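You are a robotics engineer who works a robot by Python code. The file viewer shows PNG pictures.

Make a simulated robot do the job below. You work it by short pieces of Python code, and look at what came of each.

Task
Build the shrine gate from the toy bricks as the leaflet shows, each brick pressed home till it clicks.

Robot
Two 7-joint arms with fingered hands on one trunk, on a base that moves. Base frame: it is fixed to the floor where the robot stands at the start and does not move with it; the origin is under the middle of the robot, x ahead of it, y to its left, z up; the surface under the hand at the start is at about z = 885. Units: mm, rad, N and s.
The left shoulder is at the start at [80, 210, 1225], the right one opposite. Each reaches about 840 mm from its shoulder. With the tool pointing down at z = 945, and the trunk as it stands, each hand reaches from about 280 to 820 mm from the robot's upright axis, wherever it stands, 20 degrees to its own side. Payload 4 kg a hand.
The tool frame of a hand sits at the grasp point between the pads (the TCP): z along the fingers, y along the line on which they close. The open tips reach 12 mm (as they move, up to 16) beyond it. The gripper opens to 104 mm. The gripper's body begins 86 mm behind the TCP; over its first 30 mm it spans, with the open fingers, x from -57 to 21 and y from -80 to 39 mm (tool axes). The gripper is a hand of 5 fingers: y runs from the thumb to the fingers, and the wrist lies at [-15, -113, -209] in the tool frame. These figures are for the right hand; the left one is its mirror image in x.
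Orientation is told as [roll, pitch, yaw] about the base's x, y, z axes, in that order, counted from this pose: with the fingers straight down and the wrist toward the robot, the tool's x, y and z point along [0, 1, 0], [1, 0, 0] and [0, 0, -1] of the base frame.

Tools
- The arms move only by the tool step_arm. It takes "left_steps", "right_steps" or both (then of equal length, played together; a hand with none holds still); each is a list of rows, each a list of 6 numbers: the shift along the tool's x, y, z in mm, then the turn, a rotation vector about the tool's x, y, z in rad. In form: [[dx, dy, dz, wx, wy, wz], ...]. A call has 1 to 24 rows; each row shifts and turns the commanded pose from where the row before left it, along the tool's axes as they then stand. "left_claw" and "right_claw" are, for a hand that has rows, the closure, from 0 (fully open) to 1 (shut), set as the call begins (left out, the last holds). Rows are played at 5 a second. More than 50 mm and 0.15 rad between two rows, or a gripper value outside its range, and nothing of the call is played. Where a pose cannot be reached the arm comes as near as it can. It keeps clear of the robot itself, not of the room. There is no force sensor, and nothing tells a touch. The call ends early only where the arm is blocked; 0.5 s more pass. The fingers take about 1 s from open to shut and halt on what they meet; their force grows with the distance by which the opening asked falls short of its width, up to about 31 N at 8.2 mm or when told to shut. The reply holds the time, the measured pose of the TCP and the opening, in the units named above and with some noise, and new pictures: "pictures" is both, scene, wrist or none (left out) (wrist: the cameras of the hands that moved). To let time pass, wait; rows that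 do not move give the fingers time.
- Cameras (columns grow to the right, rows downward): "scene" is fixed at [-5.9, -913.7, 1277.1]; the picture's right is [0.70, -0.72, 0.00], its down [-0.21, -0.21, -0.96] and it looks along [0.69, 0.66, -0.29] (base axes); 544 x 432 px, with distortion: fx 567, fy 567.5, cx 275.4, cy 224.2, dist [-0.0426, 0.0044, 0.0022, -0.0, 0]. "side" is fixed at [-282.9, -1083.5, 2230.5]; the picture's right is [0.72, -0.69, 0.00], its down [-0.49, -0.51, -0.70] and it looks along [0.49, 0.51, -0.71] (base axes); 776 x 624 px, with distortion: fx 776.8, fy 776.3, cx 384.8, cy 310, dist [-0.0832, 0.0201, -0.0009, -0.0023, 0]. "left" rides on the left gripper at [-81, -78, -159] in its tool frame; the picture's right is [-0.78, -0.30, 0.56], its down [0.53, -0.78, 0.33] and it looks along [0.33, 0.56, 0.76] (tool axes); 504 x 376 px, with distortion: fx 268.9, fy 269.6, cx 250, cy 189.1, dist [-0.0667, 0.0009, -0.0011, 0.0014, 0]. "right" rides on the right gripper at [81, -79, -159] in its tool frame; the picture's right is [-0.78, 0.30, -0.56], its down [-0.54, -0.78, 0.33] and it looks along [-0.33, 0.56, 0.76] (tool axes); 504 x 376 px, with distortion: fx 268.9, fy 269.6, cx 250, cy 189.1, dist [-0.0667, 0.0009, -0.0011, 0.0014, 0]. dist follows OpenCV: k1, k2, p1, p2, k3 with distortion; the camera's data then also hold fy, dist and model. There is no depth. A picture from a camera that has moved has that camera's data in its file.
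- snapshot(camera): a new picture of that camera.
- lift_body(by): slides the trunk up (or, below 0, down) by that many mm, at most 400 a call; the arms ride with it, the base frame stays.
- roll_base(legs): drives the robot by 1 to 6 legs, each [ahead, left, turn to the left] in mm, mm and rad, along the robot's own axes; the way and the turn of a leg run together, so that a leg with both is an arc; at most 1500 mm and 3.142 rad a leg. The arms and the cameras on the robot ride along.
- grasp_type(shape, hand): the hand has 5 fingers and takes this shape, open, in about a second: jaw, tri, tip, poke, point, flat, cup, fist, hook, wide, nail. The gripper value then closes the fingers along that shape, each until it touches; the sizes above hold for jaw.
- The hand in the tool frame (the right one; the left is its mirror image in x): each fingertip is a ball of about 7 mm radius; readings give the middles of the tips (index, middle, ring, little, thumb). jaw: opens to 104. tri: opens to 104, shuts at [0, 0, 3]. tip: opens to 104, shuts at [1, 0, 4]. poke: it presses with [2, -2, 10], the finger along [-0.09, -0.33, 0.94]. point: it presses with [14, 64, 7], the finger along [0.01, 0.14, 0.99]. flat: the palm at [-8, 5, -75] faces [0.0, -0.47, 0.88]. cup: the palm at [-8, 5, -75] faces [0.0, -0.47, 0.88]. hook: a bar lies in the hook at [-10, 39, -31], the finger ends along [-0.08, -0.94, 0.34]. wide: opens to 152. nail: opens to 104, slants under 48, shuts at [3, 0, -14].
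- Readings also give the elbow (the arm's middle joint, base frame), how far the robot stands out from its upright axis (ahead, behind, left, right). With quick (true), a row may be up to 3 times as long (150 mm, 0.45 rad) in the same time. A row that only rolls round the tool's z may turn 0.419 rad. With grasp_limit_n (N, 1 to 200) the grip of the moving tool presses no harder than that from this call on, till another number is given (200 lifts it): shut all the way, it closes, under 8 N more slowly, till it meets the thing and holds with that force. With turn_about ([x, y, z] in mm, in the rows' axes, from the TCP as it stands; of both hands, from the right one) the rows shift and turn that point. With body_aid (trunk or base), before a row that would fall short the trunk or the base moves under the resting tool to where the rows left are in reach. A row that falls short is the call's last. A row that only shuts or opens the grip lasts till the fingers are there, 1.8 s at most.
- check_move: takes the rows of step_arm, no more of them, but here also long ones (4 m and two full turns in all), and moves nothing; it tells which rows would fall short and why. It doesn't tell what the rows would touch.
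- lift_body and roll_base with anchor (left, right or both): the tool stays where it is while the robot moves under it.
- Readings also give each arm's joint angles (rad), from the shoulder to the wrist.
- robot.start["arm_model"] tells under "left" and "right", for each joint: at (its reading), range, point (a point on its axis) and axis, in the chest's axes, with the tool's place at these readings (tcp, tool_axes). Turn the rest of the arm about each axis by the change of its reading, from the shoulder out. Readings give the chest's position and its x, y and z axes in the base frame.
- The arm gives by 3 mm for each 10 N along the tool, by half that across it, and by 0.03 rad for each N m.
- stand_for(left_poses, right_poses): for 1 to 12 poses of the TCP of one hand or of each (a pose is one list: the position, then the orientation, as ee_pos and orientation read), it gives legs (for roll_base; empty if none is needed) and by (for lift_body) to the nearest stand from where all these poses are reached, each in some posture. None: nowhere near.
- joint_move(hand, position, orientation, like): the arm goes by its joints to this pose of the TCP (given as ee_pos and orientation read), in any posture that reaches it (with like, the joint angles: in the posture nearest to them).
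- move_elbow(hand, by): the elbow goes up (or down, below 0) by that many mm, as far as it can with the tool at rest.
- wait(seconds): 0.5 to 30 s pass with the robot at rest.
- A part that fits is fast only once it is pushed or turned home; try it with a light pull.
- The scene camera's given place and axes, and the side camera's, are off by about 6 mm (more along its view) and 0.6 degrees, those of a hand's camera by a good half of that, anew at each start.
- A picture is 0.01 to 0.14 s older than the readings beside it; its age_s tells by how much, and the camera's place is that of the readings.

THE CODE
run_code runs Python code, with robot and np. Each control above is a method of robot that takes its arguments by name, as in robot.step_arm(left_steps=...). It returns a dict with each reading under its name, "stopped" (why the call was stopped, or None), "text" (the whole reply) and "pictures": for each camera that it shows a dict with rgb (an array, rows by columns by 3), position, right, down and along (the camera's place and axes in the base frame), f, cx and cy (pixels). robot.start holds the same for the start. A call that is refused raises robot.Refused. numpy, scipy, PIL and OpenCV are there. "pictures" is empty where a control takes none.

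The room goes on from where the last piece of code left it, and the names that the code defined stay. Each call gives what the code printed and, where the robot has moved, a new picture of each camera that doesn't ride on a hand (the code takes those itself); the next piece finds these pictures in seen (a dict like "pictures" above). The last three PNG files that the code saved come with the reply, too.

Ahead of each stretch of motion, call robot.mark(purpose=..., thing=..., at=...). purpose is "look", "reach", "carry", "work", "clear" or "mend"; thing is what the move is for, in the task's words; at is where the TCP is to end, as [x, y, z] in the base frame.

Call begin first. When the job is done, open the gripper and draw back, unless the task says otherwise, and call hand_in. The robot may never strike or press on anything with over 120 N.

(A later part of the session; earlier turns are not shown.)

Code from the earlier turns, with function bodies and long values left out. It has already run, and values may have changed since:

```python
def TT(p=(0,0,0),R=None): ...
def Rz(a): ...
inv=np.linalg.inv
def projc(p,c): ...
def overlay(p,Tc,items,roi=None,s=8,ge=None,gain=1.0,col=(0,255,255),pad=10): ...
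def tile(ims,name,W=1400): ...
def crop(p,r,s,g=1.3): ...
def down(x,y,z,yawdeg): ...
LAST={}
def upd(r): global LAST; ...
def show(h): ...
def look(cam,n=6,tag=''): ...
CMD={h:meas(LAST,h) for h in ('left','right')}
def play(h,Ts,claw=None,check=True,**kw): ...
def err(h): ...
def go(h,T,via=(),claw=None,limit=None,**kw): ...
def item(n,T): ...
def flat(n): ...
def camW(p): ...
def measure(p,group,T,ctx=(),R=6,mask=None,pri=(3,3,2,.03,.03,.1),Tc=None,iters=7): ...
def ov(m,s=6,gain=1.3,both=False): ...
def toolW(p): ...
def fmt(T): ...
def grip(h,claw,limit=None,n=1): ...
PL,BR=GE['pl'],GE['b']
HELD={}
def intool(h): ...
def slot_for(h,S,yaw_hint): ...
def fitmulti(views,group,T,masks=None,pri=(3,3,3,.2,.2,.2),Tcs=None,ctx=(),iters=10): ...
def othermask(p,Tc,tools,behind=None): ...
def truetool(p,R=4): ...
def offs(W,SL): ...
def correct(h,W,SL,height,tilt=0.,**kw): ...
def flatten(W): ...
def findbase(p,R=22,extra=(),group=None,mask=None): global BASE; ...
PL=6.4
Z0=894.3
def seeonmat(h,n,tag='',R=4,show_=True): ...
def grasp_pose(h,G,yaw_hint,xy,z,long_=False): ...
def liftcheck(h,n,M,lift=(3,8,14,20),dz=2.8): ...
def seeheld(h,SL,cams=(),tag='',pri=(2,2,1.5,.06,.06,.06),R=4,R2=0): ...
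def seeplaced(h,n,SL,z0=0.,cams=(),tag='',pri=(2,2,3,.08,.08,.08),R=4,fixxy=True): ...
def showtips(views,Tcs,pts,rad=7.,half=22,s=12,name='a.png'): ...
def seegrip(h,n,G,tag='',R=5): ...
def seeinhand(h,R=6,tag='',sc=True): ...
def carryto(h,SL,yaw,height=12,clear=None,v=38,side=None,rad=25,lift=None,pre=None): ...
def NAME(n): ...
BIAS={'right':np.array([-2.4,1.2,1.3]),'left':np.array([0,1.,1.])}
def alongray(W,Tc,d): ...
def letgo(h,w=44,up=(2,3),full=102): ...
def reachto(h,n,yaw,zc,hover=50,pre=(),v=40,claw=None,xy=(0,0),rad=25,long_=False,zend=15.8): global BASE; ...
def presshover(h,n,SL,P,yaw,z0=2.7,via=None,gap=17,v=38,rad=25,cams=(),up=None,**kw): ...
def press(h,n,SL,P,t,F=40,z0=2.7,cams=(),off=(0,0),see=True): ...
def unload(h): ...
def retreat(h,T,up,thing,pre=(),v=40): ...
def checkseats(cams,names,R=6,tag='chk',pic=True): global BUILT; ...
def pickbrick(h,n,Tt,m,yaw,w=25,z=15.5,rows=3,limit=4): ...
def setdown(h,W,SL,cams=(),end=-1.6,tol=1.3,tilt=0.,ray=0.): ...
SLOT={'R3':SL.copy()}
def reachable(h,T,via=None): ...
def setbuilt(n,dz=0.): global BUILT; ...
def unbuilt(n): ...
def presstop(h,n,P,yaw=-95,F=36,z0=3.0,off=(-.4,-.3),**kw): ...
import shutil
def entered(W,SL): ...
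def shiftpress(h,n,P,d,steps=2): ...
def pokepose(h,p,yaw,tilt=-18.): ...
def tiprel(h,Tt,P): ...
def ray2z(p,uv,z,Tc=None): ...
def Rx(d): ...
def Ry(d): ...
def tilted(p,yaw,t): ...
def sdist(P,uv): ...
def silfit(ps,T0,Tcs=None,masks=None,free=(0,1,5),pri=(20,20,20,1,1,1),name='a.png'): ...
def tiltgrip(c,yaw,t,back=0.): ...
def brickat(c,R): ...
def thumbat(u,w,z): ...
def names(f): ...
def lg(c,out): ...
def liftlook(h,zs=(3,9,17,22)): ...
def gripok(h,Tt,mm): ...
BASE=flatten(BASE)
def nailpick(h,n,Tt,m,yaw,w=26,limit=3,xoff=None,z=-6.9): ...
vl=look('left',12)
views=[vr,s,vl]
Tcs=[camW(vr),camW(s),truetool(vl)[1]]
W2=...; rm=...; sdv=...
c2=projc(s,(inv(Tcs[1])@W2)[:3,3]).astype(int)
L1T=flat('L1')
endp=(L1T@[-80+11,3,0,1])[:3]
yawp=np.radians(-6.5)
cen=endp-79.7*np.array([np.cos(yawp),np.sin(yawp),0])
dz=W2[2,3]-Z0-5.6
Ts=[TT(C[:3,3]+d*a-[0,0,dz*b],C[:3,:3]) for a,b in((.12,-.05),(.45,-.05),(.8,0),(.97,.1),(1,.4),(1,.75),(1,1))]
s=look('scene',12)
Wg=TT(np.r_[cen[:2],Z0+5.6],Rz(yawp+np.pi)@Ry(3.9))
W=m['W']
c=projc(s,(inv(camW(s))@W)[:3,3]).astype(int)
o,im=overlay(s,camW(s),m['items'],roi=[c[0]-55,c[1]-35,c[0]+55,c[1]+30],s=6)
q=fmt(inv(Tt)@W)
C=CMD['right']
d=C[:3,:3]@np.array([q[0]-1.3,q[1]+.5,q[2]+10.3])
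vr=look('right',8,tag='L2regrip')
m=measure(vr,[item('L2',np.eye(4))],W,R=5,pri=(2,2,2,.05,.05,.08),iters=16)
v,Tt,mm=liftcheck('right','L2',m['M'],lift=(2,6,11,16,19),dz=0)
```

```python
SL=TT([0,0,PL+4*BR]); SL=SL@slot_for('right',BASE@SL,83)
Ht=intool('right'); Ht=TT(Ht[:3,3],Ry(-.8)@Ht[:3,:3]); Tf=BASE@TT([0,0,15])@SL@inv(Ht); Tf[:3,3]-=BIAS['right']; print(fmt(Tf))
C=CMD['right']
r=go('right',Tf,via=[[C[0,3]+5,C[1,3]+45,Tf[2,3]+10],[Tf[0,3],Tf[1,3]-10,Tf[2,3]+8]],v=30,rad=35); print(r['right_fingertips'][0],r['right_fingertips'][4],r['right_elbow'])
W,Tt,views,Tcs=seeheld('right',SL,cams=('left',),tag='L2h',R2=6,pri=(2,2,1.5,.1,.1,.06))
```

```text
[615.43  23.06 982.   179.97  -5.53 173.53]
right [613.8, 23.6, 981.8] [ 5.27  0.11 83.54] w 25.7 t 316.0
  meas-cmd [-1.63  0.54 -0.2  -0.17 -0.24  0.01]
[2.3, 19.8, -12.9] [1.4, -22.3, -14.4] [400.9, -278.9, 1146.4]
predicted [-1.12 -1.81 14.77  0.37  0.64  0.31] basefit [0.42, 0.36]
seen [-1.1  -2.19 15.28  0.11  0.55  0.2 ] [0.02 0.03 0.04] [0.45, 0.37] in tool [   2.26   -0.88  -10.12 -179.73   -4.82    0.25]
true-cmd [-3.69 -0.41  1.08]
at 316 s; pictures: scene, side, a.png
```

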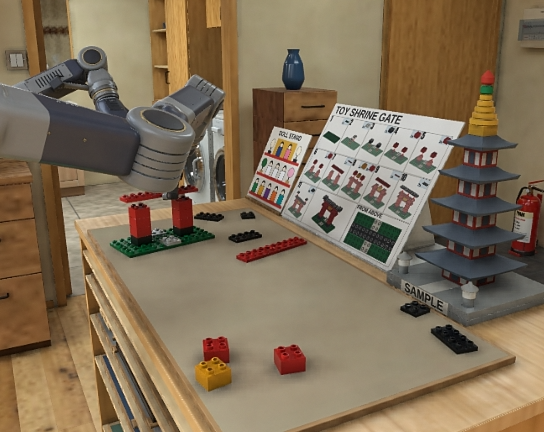

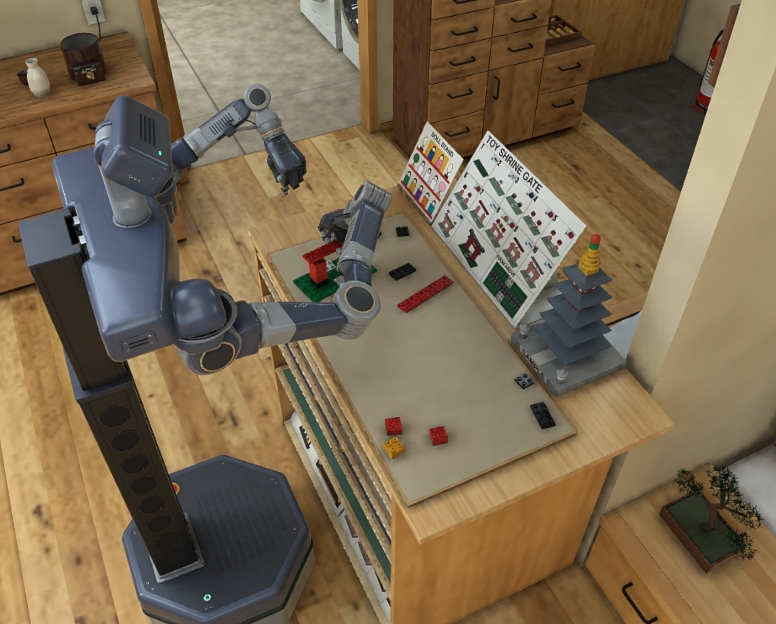

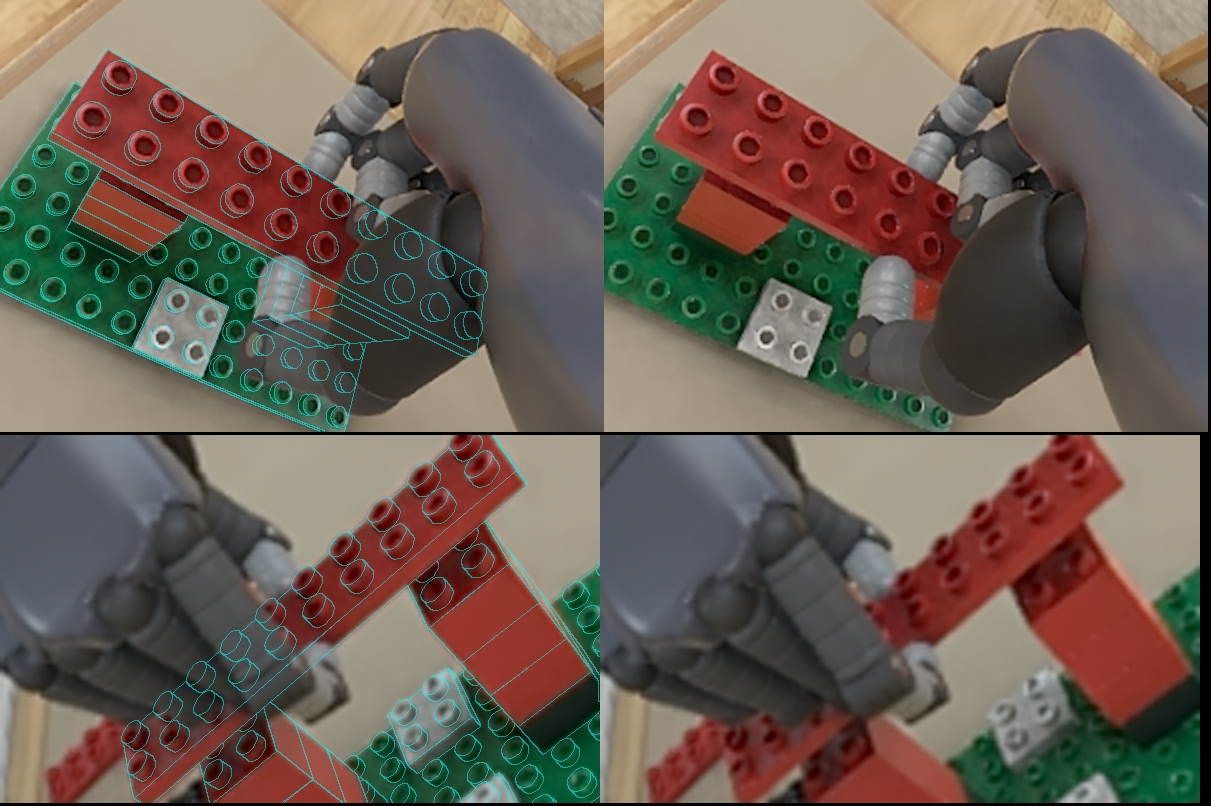

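```python
W,Tt,views,Tcs=setdown('right',W,SL,cams=('left',),end=1.3,tilt=1.,tol=1.1); SLOT['L2']=SL.copy()
```

```text
right [616.9, 25.0, 971.6] [ 5.27  0.06 83.54] w 25.7 t 316.9
predicted [ 1.22 -0.27  5.62  0.06  0.63  0.19] basefit [0.44, 0.35]
seen [ 1.17 -0.3   5.69 -0.06  0.61  0.22] [0.02 0.04 0.04] [0.43, 0.37] in tool [   2.32   -0.91  -10.19 -179.6    -4.84    0.22]
true-cmd [-2.63 -0.77  1.05]
NOT SET
at 317 s; pictures: scene, side, a.png
```

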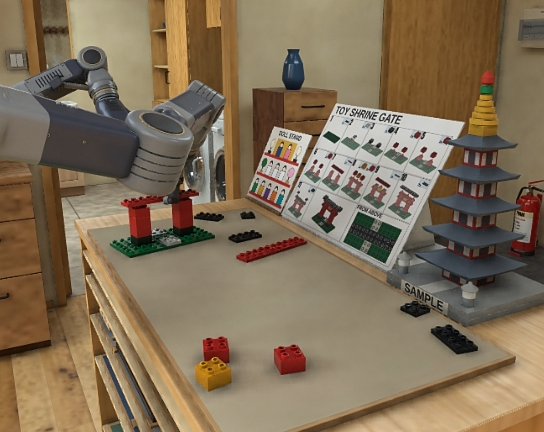

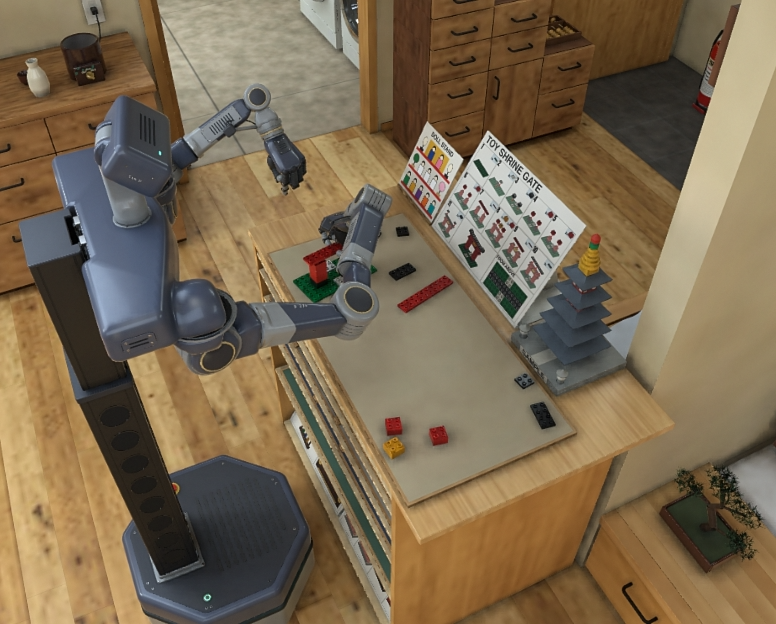

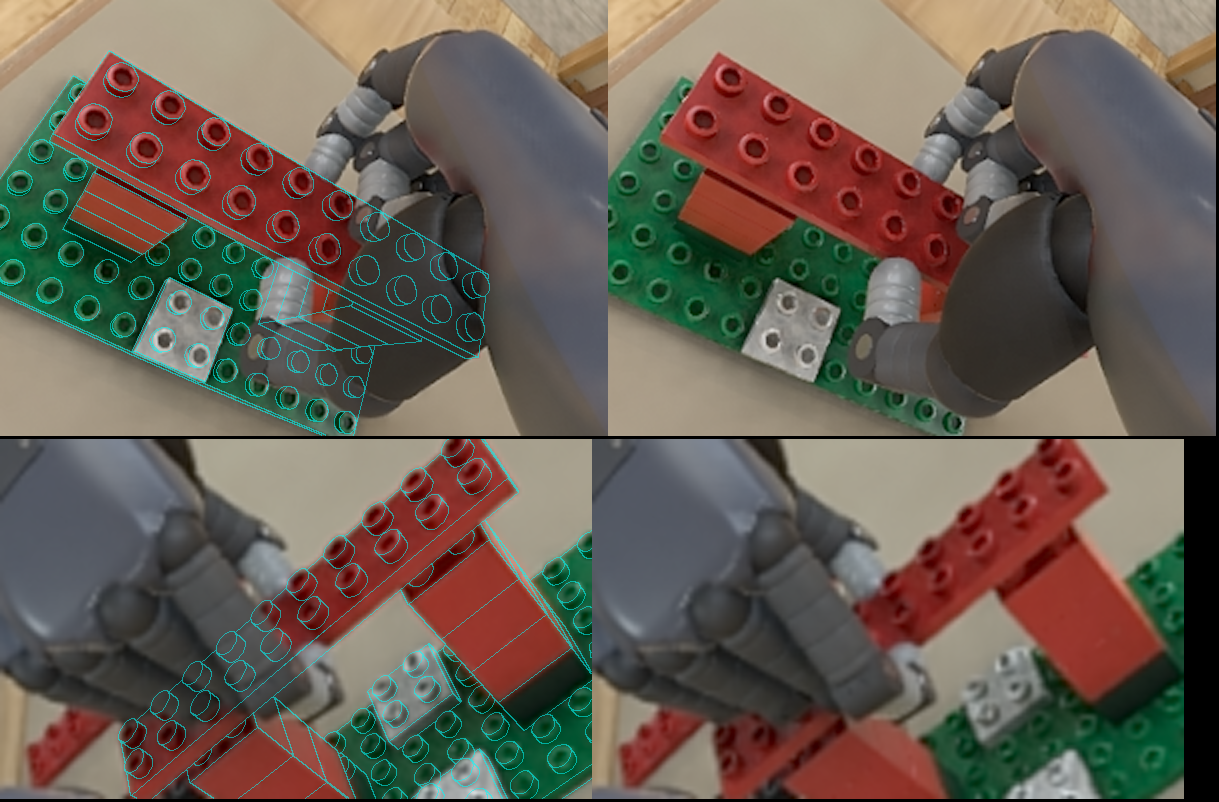

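```python
def finish(h,W,SL,cams=(),end=1.3,gain=1.,zs=(.05,.3,.65,1)):
    n=HELD[h][0]; o=offs(W,SL); Tn=correct(h,W,SL,o[2]); C=CMD[h]; p=C[:3,3]+gain*(Tn[:3,3]-C[:3,3]); d=o[2]-end
    r=play(h,[TT(p-[0,0,z*d],Tn[:3,:3]) for z in zs]); show(h); print(r[h+'_fingertips'][0],r[h+'_fingertips'][4],err(h))
    W,Tt,views,Tcs=seeplaced(h,n,SL,z0=3.3,cams=cams,tag=n+'set'); print('in tool',fmt(inv(Tt)@W)); return W,Tt,views,Tcs
W,Tt,views,Tcs=finish('right',W,SL,cams=('left',),end=1.0,gain=1.1)
```

```text
right [615.6, 26.7, 970.7] [ 5.1   0.29 83.19] w 26.4 t 317.9
[1.9, 19.8, -14.5] [1.4, -22.3, -14.4] [-0.05  1.19  3.02 -0.19  0.14  0.08]
seen [-0.04  0.07  3.5  -0.23  0.02  0.1 ] [0.02 0.03 0.04] [0.44, 0.38] basefit [0.48, 0.35]
   right [ 3.53 -0.34 -0.15] 0.05 [0.44]
   left [3.53 0.68 0.08] 0.07 [0.38]
true-cmd [-2.72 -0.71  2.79]
in tool [   2.14   -0.98  -10.98 -179.82   -5.01   -0.11]
at 318 s; pictures: scene, side, a.png
```

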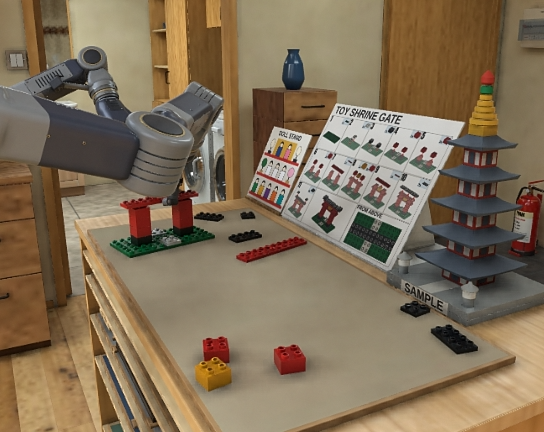

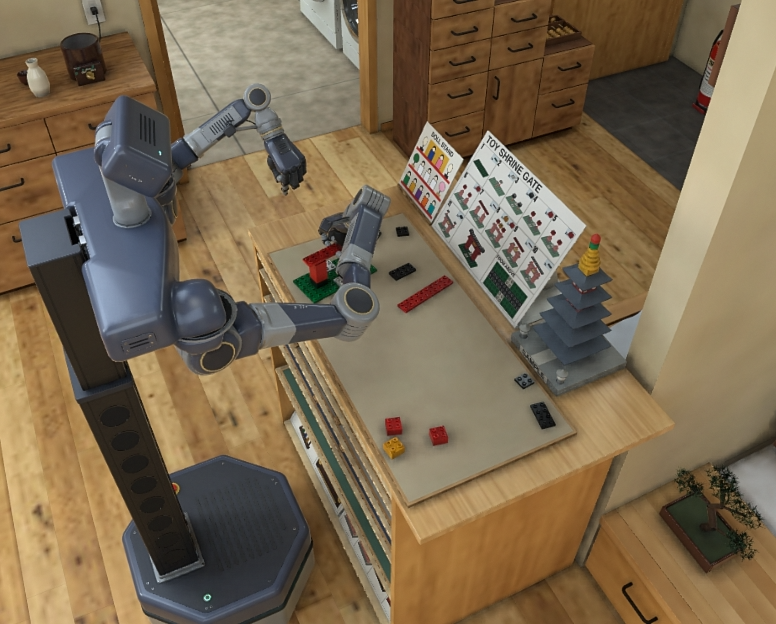

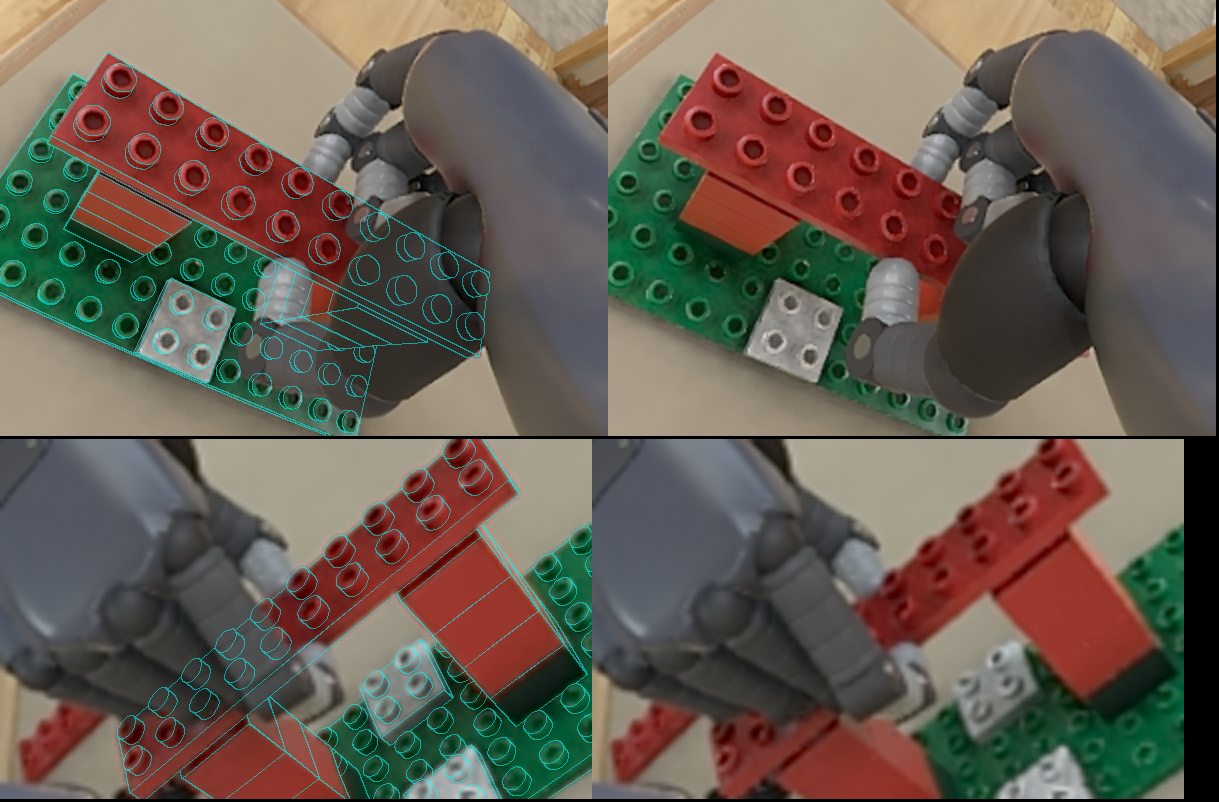

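```python
letgo('right',w=46,up=(1.5,2,2),full=104); setbuilt('L2',3.5); print(LAST['right_fingertips'])
C=CMD['right']; T=down(560,-150,1010,76)
r=go('right',T,via=[[C[0,3],C[1,3],1022]],rad=18,v=36,turn=(.3,1))
robot.mark(purpose='reach',thing='red brick',at=[441,-491,909])
r=upd(robot.grasp_type(shape='tri',hand='right'))
T=grasp_pose('right',flat('R7'),60,(0,0),Z0+50); T[:3,3]-=[-1,.5,1.3]
r=go('right',T,via=[[T[0,3]+10,T[1,3]+30,970]],claw=1-44/102,limit=8,v=42,rad=30); print(r['right_elbow'])
vR,TtR,mR=seeonmat('right','R7',tag='preR7'); BASE=flatten(BASE); tile([ov(mR,8,both=True)],'b.png')
vl=look('left',tag='L2rel'); findbase(vl,R=8); unbuilt('L2')
W,_,views,Tcs=seeplaced('left','L2',SLOT['L2'],z0=3.5,tag='L2rel'); setbuilt('L2',3.5)
```

```text
right [615.5, 26.8, 970.7] [ 5.04  0.34 83.14] w 45.9 t 319.0
[[1.3, 29.2, -12.4], [-8.4, -4.0, -50.8], [-25.4, -7.3, -58.3], [-37.3, -5.5, -66.6], [0.2, -31.0, -15.3]]
right [559.3, -150.3, 1010.1] [-0.11  0.06 75.97] w 47.6 t 321.1
  meas-cmd [-0.7  -0.3   0.1  -0.08 -0.1  -0.03]
right [440.3, -491.9, 943.8] [ 0.11  0.06 60.5 ] w 45.1 t 325.3
  meas-cmd [-1.8   0.91  0.21  0.01  0.13  0.05]
[125.5, -481.3, 1098.5]
R7 [ 440.9  -492.16  895.05   -0.01   -0.07  -29.57] 0.44 in tool [  -1.23    1.72   50.04 -179.74    0.08 -179.87] true-cmd [-3.   -0.05  1.5 ] [('R7', 1.8), ('R8', 2.0), ('Y', 2.6)]
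BASE [611.94  24.53 896.27  -0.    -0.14  -6.59] 0.34
seen [ 0.37 -0.2   3.17  0.78 -0.6   0.96] [0.06 0.17 0.12] [0.33] basefit [0.35]
   left [3.38 0.59 0.02] 0.04 [0.33]
true-cmd [-1.95  0.76  0.29]
at 325 s; pictures: scene, side, b.png, a.png
```

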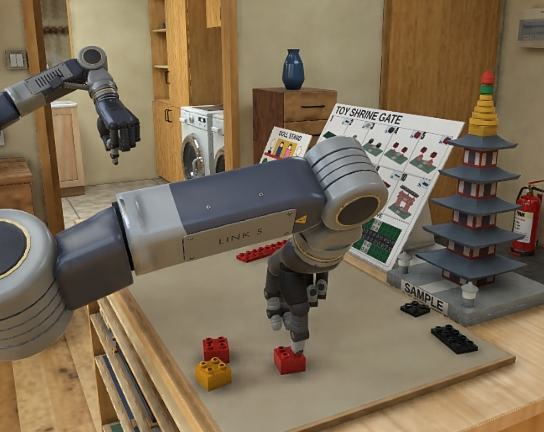

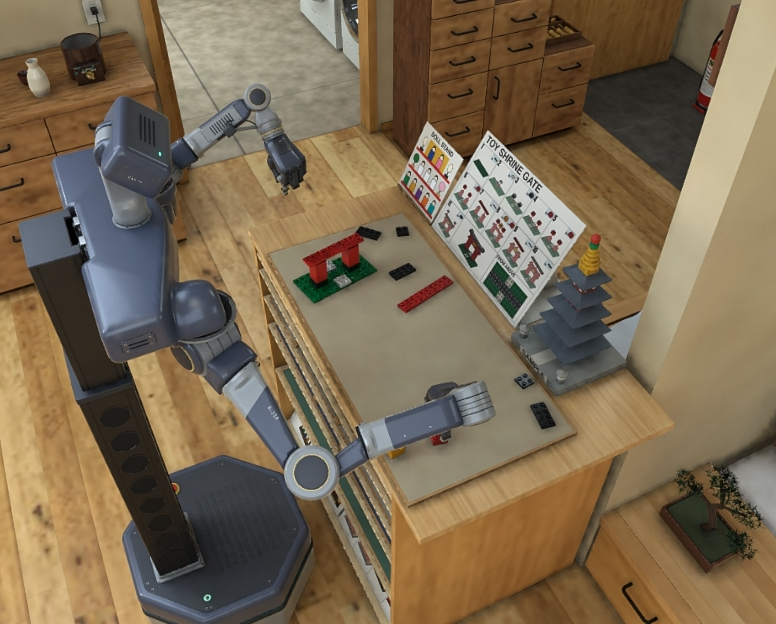

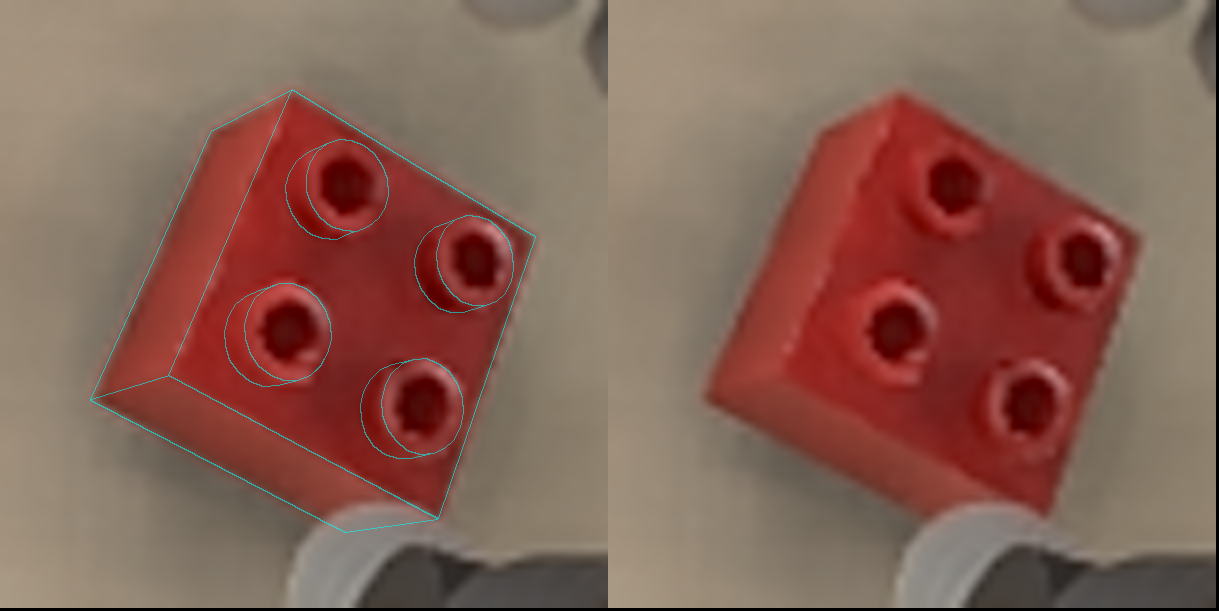

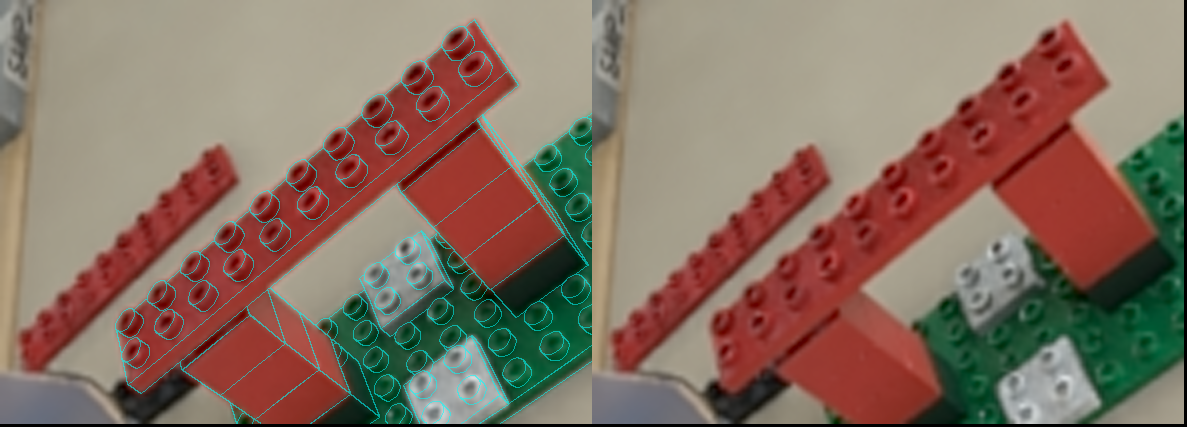

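```python
ZB=PL+4*BR+PL
out=presstop('left','L2',[-48,0,ZB],F=36,z0=3.4,off=(0,.6))
```

```text
left [565.6, 31.7, 1006.8] [ -0.06 -18.05 -95.23] w 0.0 t 327.3
  meas-cmd [-2.35  0.61  0.49 -0.04  0.06 -0.24]
[-2.4, 1.6, 2.7] [388.9, 373.2, 1029.9]
seen [ 1.04 -1.27  2.02 -0.37 -0.37  0.21] [0.1  0.12 0.13] [0.39] basefit [0.4]
   left [3.27 0.22 0.12] 0.05 [0.42]
true-cmd [-1.86 -1.4   0.82]
tip rel [-0.   -1.41 19.73]
left [567.4, 32.7, 993.9] [  0.29 -19.31 -95.  ] w 0.0 t 329.3
  meas-cmd [-0.65  1.2  14.34 -1.33 -0.16  0.1 ]
seen [ 0.77 -1.23  0.71  0.33 -1.55 -0.  ] [0.15 0.19 0.19] [0.56] basefit [0.4]
   left [ 2.05  0.8  -1.52] 0.06 [0.47]
true-cmd [-1.69 -1.35 14.78]
tip rel [ 0.22 -0.98  6.95]
at 329 s; pictures: scene, side, a.png
```

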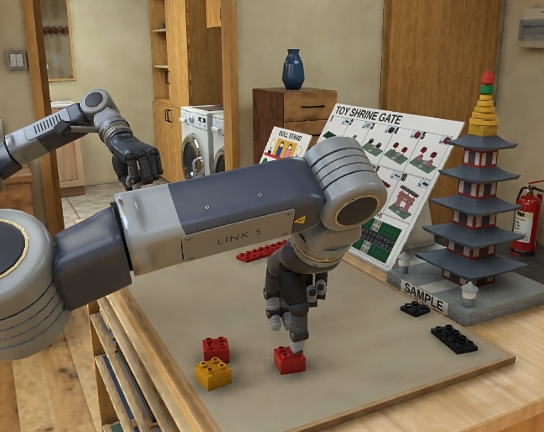

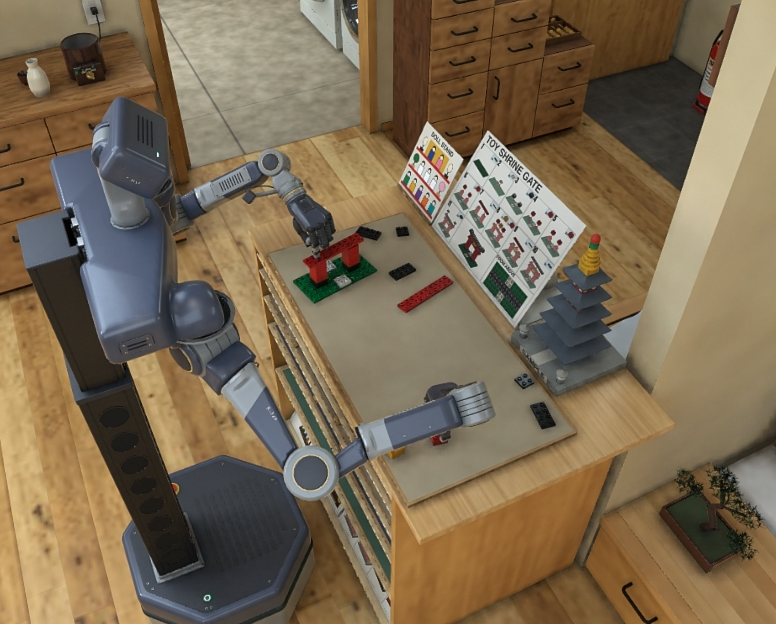

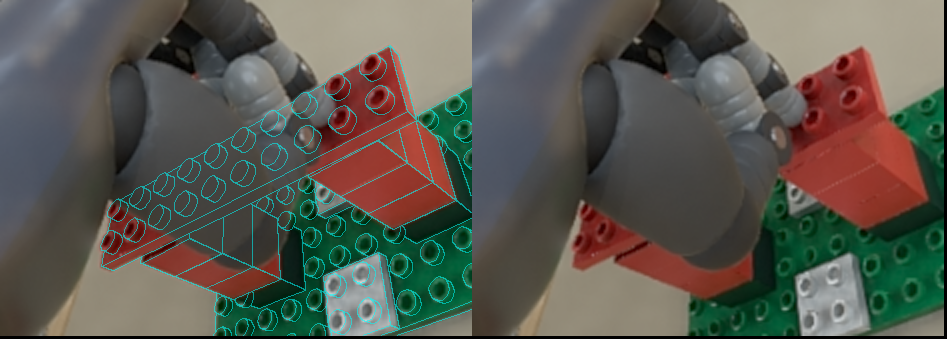

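```python
unbuilt('L2')
r=play('left',unload('left'),check=False)
out=presstop('left','L2',[48,0,ZB],F=36,z0=3.0,off=(0,1.0),up=1022,v=26,rad=15)
```

```text
left [663.9, 20.1, 1007.4] [  0.11 -18.16 -95.23] w 0.0 t 332.7
  meas-cmd [ 0.58  0.04  1.49 -0.17 -0.09 -0.19]
[-1.7, 1.8, 3.1] [453.4, 345.1, 1069.8]
seen [-0.03 -0.63  1.61  0.27 -1.69 -0.1 ] [0.02 0.06 0.06] [0.44] basefit [0.37]
   left [ 2.21  0.65 -1.85] 0.04 [0.45]
true-cmd [-1.66 -1.67  1.8 ]
tip rel [ 0.22 -1.65 20.3 ]
left [663.4, 21.1, 993.0] [  0.4  -19.08 -95.23] w 0.0 t 334.5
  meas-cmd [ 0.13 -0.04 14.42 -1.11 -0.28 -0.1 ]
seen [ 0.01 -0.48 -0.14  0.22  0.01  0.23] [0.02 0.06 0.06] [0.4] basefit [0.36]
   left [0.3  0.34 0.16] 0.03 [0.41]
true-cmd [-1.02 -1.36 15.29]
tip rel [ 0.68 -0.25  6.47]
at 335 s; pictures: scene, side, a.png
```

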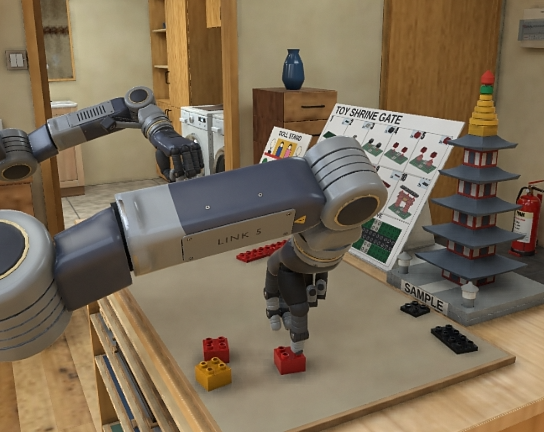

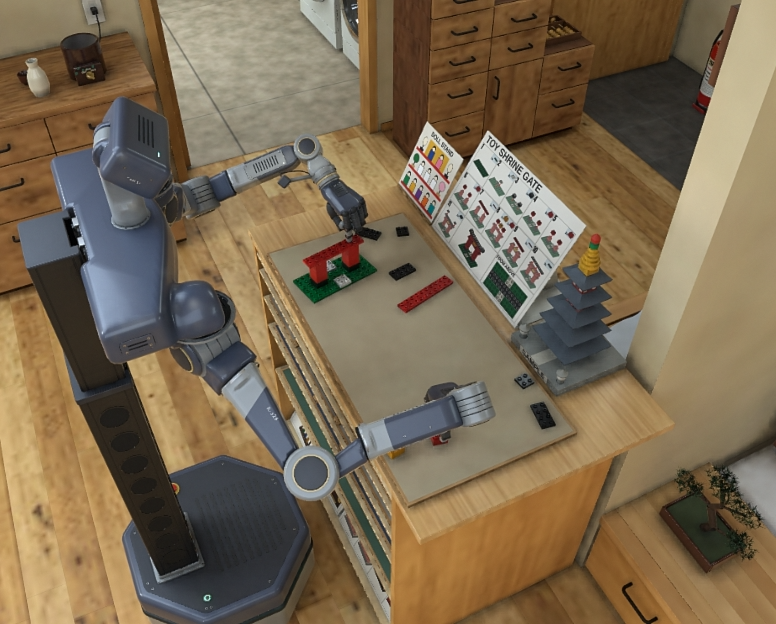

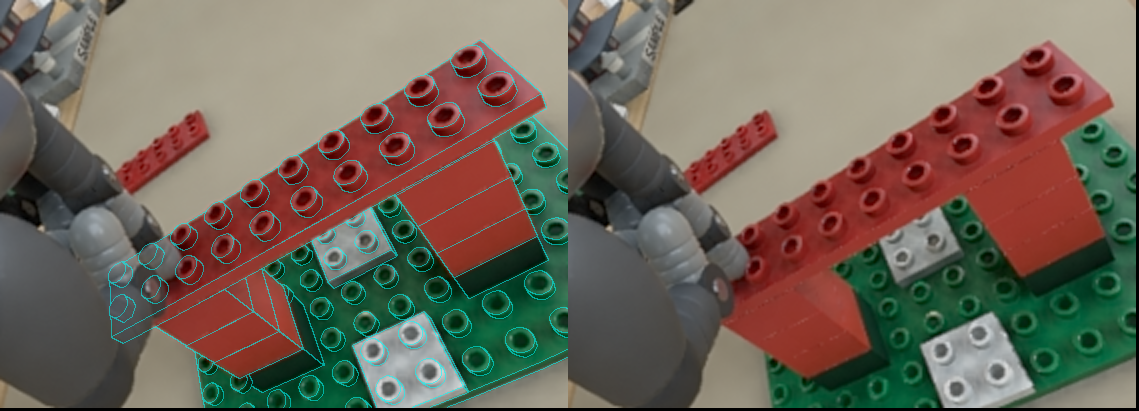

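```python
WAITL=down(640,235,1050,-95)
r=retreat('left',WAITL,1040,'long red plate')
vs=checkseats(['left'],['L2']); shutil.copy('a.png','c.png')
v,Tt,mm=pickbrick('right','R7',TtR,mR,60,w=22,z=14.2,limit=8)
if gripok('right',Tt,mm) and liftlook('right'):
    shutil.copy('a.png','b.png')
    SL=carryto('right',TT([48,0,ZB]),83,height=11,clear=1024,lift=935,pre=[[600,-220,945],[650,-80,1018]],v=40,rad=30)
    W,Tt,views,Tcs=seeheld('right',SL,cams=(),tag='R7h',R2=6)
```

```text
left [640.4, 235.6, 1050.3] [  0.06  -0.29 -95.  ] w 0.0 t 338.1
[402.8, 432.8, 1132.3]
BASE [611.9   25.72 894.66   0.19  -0.01  -5.47] 0.34
   left L2 [-0.05  0.63  0.08] 0.04 [0.31]
right [443.3, -490.7, 909.6] [-0.06 -0.29 60.39] w 45.1 t 339.2
right [443.7, -490.3, 909.7] [ 0.06 -0.4  60.45] w 29.3 t 341.1
  tips [[7.9, 20.9, 4.1], [-8.3, 20.7, 3.1]] [0.9, -20.7, 2.7] err [-0.39  1.47  1.96  0.15 -0.01  0.13]
held [  0.04  -0.12  15.05 179.59   0.31 179.97] 0.53 [0.22 0.24 0.37] moved [ 1.31  2.64 -1.26 -0.02 -0.29  0.07]
grip span 41.5 ok
right [442.3, -491.0, 931.0] [-0.06 -0.29 60.39] w 29.2 t 342.2
[[7.9, 20.9, 4.1], [-8.3, 20.7, 3.1]] [0.9, -20.7, 2.7]
held [  -0.39    0.14   15.9   179.28    0.66 -179.96] 0.44 [0.17 0.2  0.3 ]
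change [-0.43  0.26  0.85 -0.31  0.35  0.07] ok
right [660.6, 20.7, 1010.2] [ 0.17  0.11 84.34] w 29.2 t 346.7
  meas-cmd [-1.08  0.86 -0.05 -0.1   0.18 -0.22]
[[7.9, 20.9, 4.1], [-8.3, 20.7, 3.1]] [0.9, -20.7, 2.7] [409.4, -256.3, 1172.8]
predicted [ 0.84 -3.6  11.67  0.3  -0.24  0.09] basefit [0.5]
seen [ 0.97 -4.02 11.93 -0.49 -0.67 -0.16] [0.2  0.3  0.36] [0.45] in tool [  -0.51   -0.29   15.64  178.49    1.09 -179.72]
true-cmd [-1.82 -2.75  1.97]
at 347 s; pictures: scene, side, c.png, b.png, a.png
```

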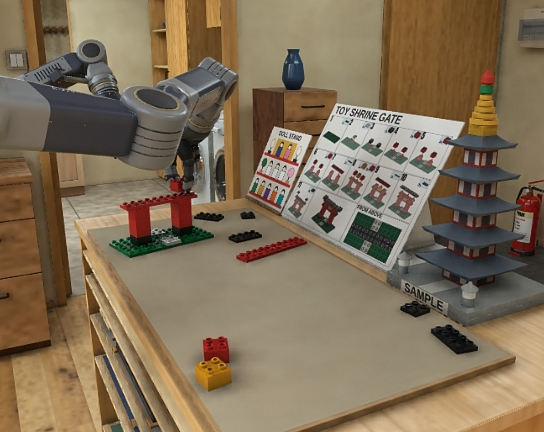

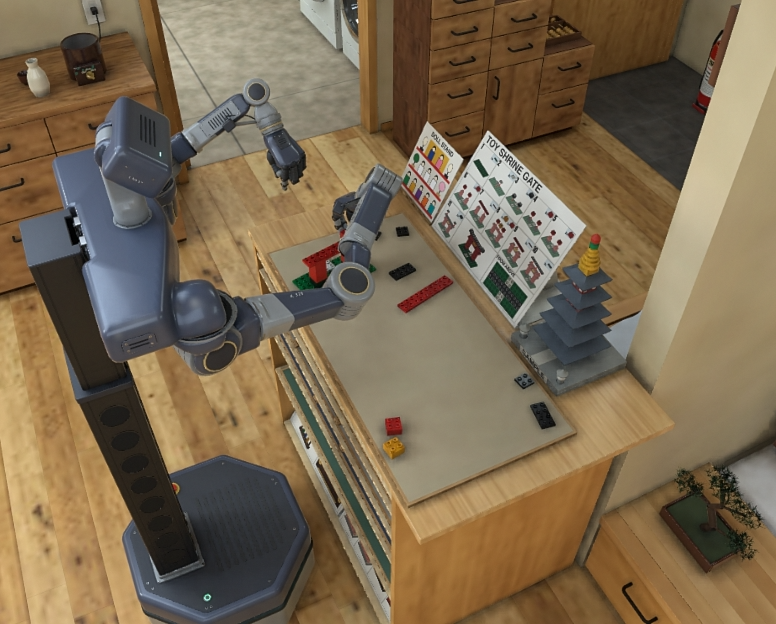

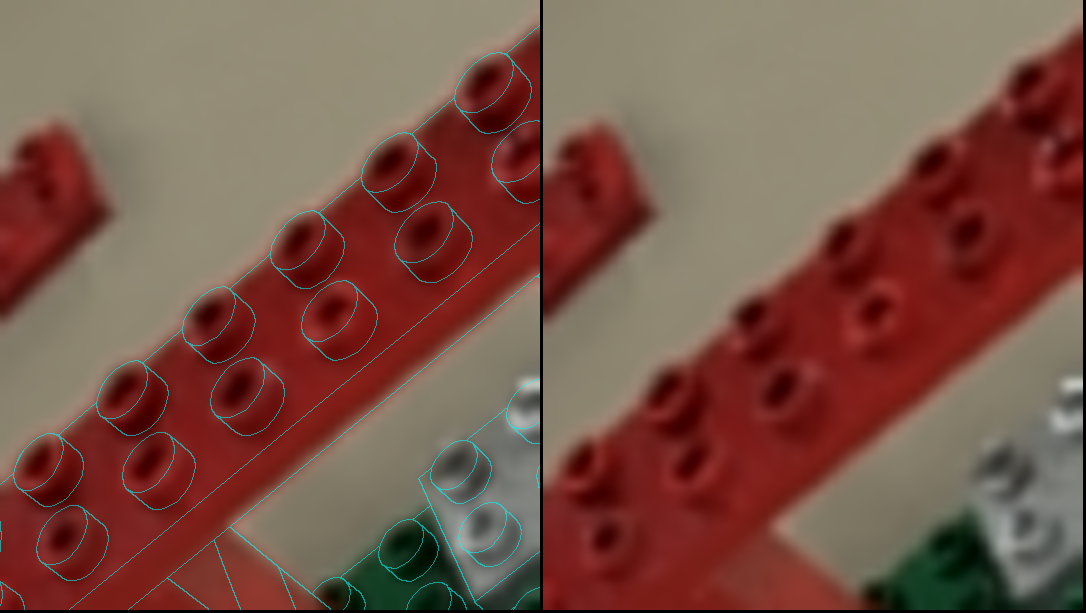

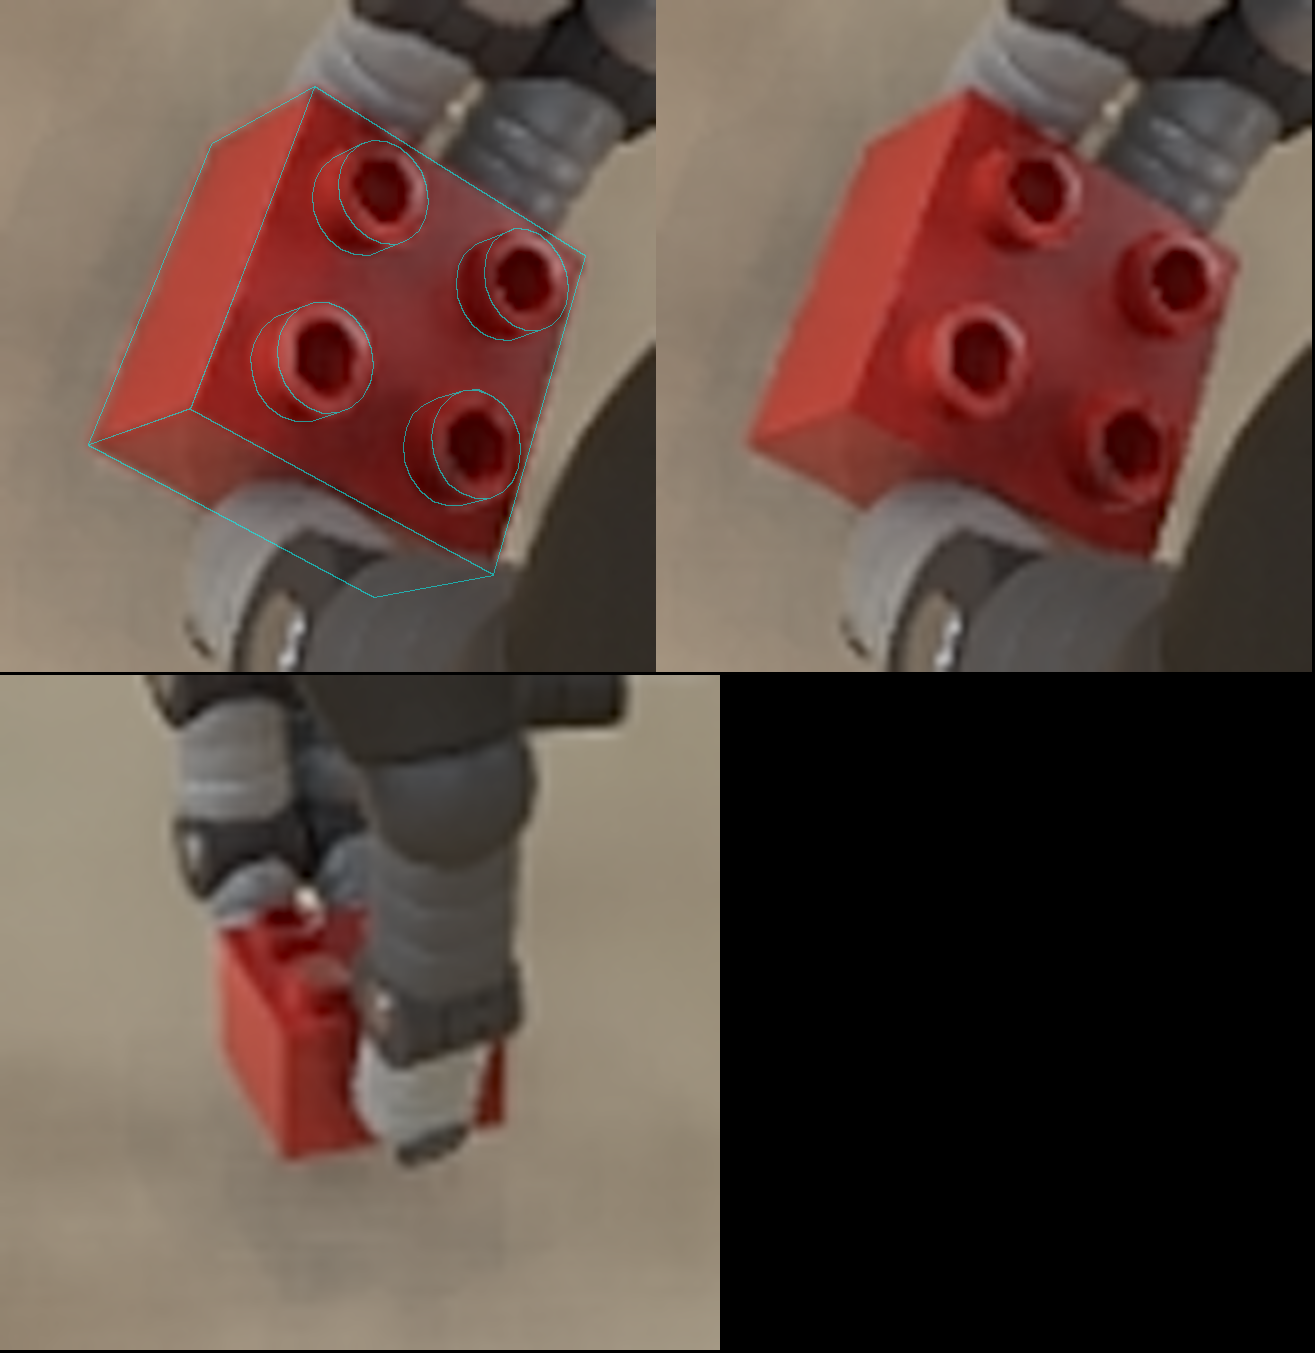

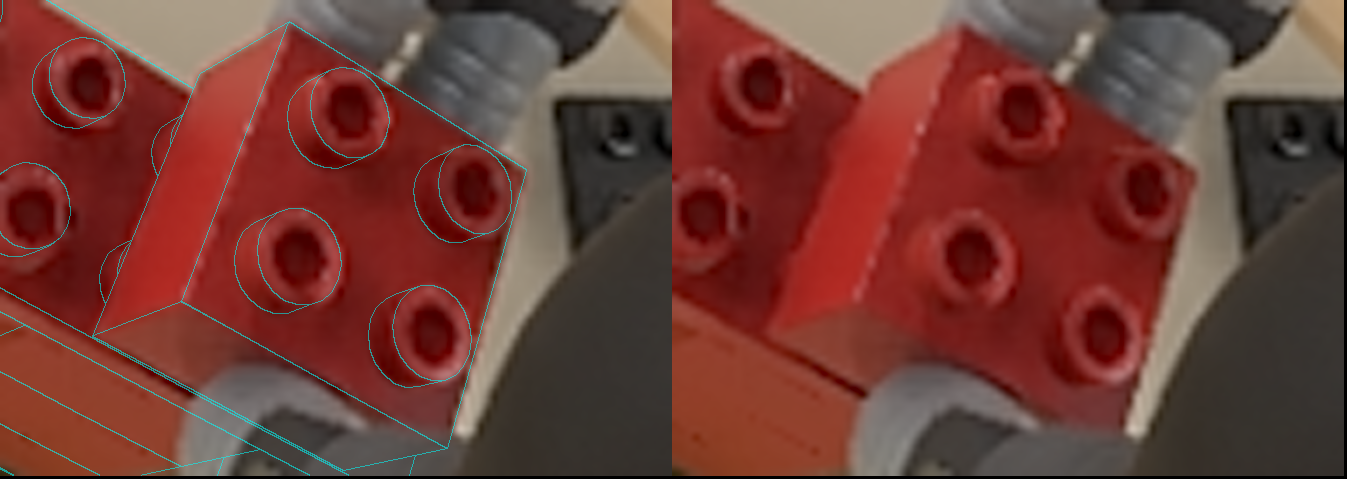

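```python
W=alongray(W,Tcs[0],-.4)
W,Tt,views,Tcs=setdown('right',W,SL,end=-.8,ray=-.4,tol=1.5); SLOT['R7']=SL.copy()
```

```text
right [659.5, 23.6, 1002.8] [ 0.17  0.11 84.34] w 29.2 t 347.7
predicted [-0.88  0.3   5.14 -0.56 -0.65 -0.14] basefit [0.5]
seen [-0.79  0.46  4.92 -0.38 -0.61 -0.1 ] [0.14 0.22 0.26] [0.43] in tool [  -0.61   -0.13   15.86  178.67    1.05 -179.76]
true-cmd [-2.83 -2.5   1.84]
right [661.1, 24.4, 1002.0] [ 0.11 -0.11 84.45] w 29.6 t 348.7
[[7.3, 19.8, 4.0], [-8.3, 20.7, 3.1]] [0.1, -22.0, 3.0] [-0.8   0.59  4.46  0.12  0.1  -0.27]
seen [ 0.43  1.14  2.76  0.9  -0.46 -0.11] [0.1  0.16 0.02] [0.44] basefit [0.49]
   right [ 3.98 -0.34 -1.11] 0.12 [0.44]
true-cmd [-2.8  -2.04  5.97]
in tool [  -1.13    0.29   16.1   179.93    0.74 -179.8 ]
at 349 s; pictures: scene, side, a.png
```

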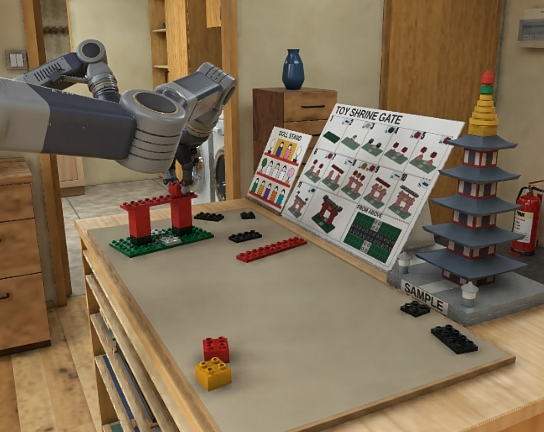

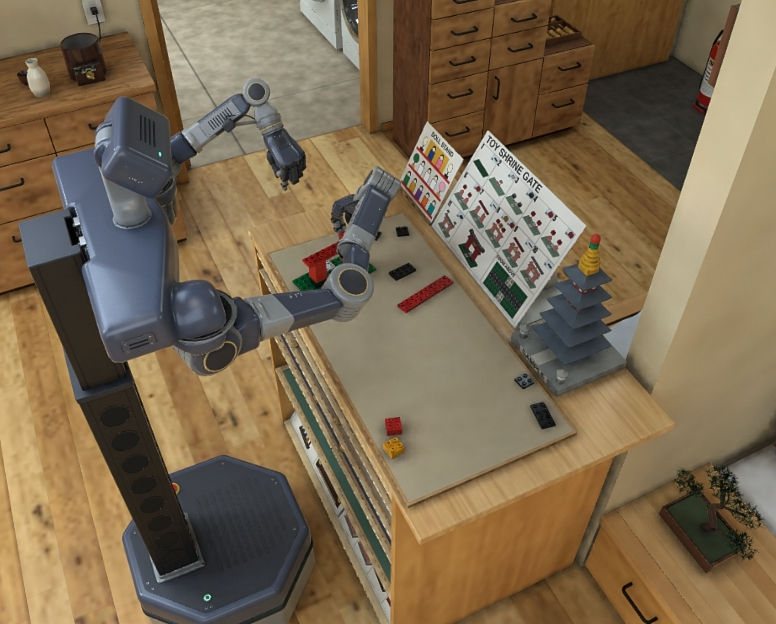

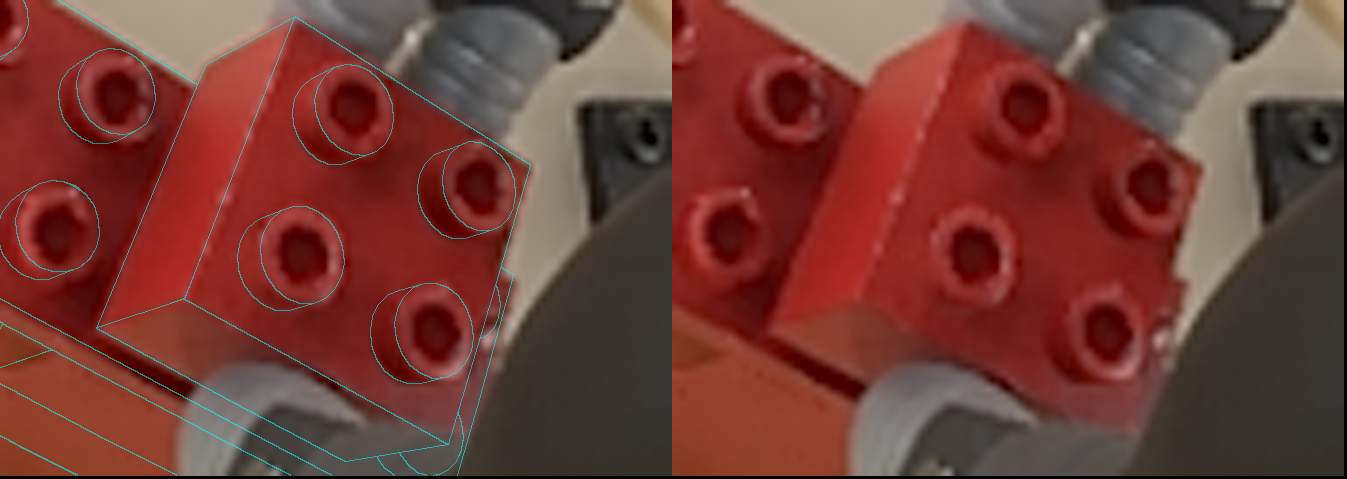

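```python
W,Tt,views,Tcs=seeplaced('right','R7',SL,z0=3.2,cams=('left','scene'),tag='R7chk'); print('in tool',fmt(inv(Tt)@W))
```

```text
seen [-0.22  0.24  4.09  0.27 -0.62 -0.22] [0.11 0.18 0.19] [0.43, 0.43, 0.54] basefit [0.48, 0.35, 0.4]
   right [ 3.93 -0.41 -1.05] 0.13 [0.45]
   left [ 3.4   0.03 -0.19] 0.55 [0.45]
   scene [ 4.36 -0.09 -0.22] 0.51 [0.55]
true-cmd [-2.79 -2.04  5.97]
in tool [  -0.48   -0.58   14.76  179.3     0.9  -179.7 ]
at 349 s; pictures: a.png
```

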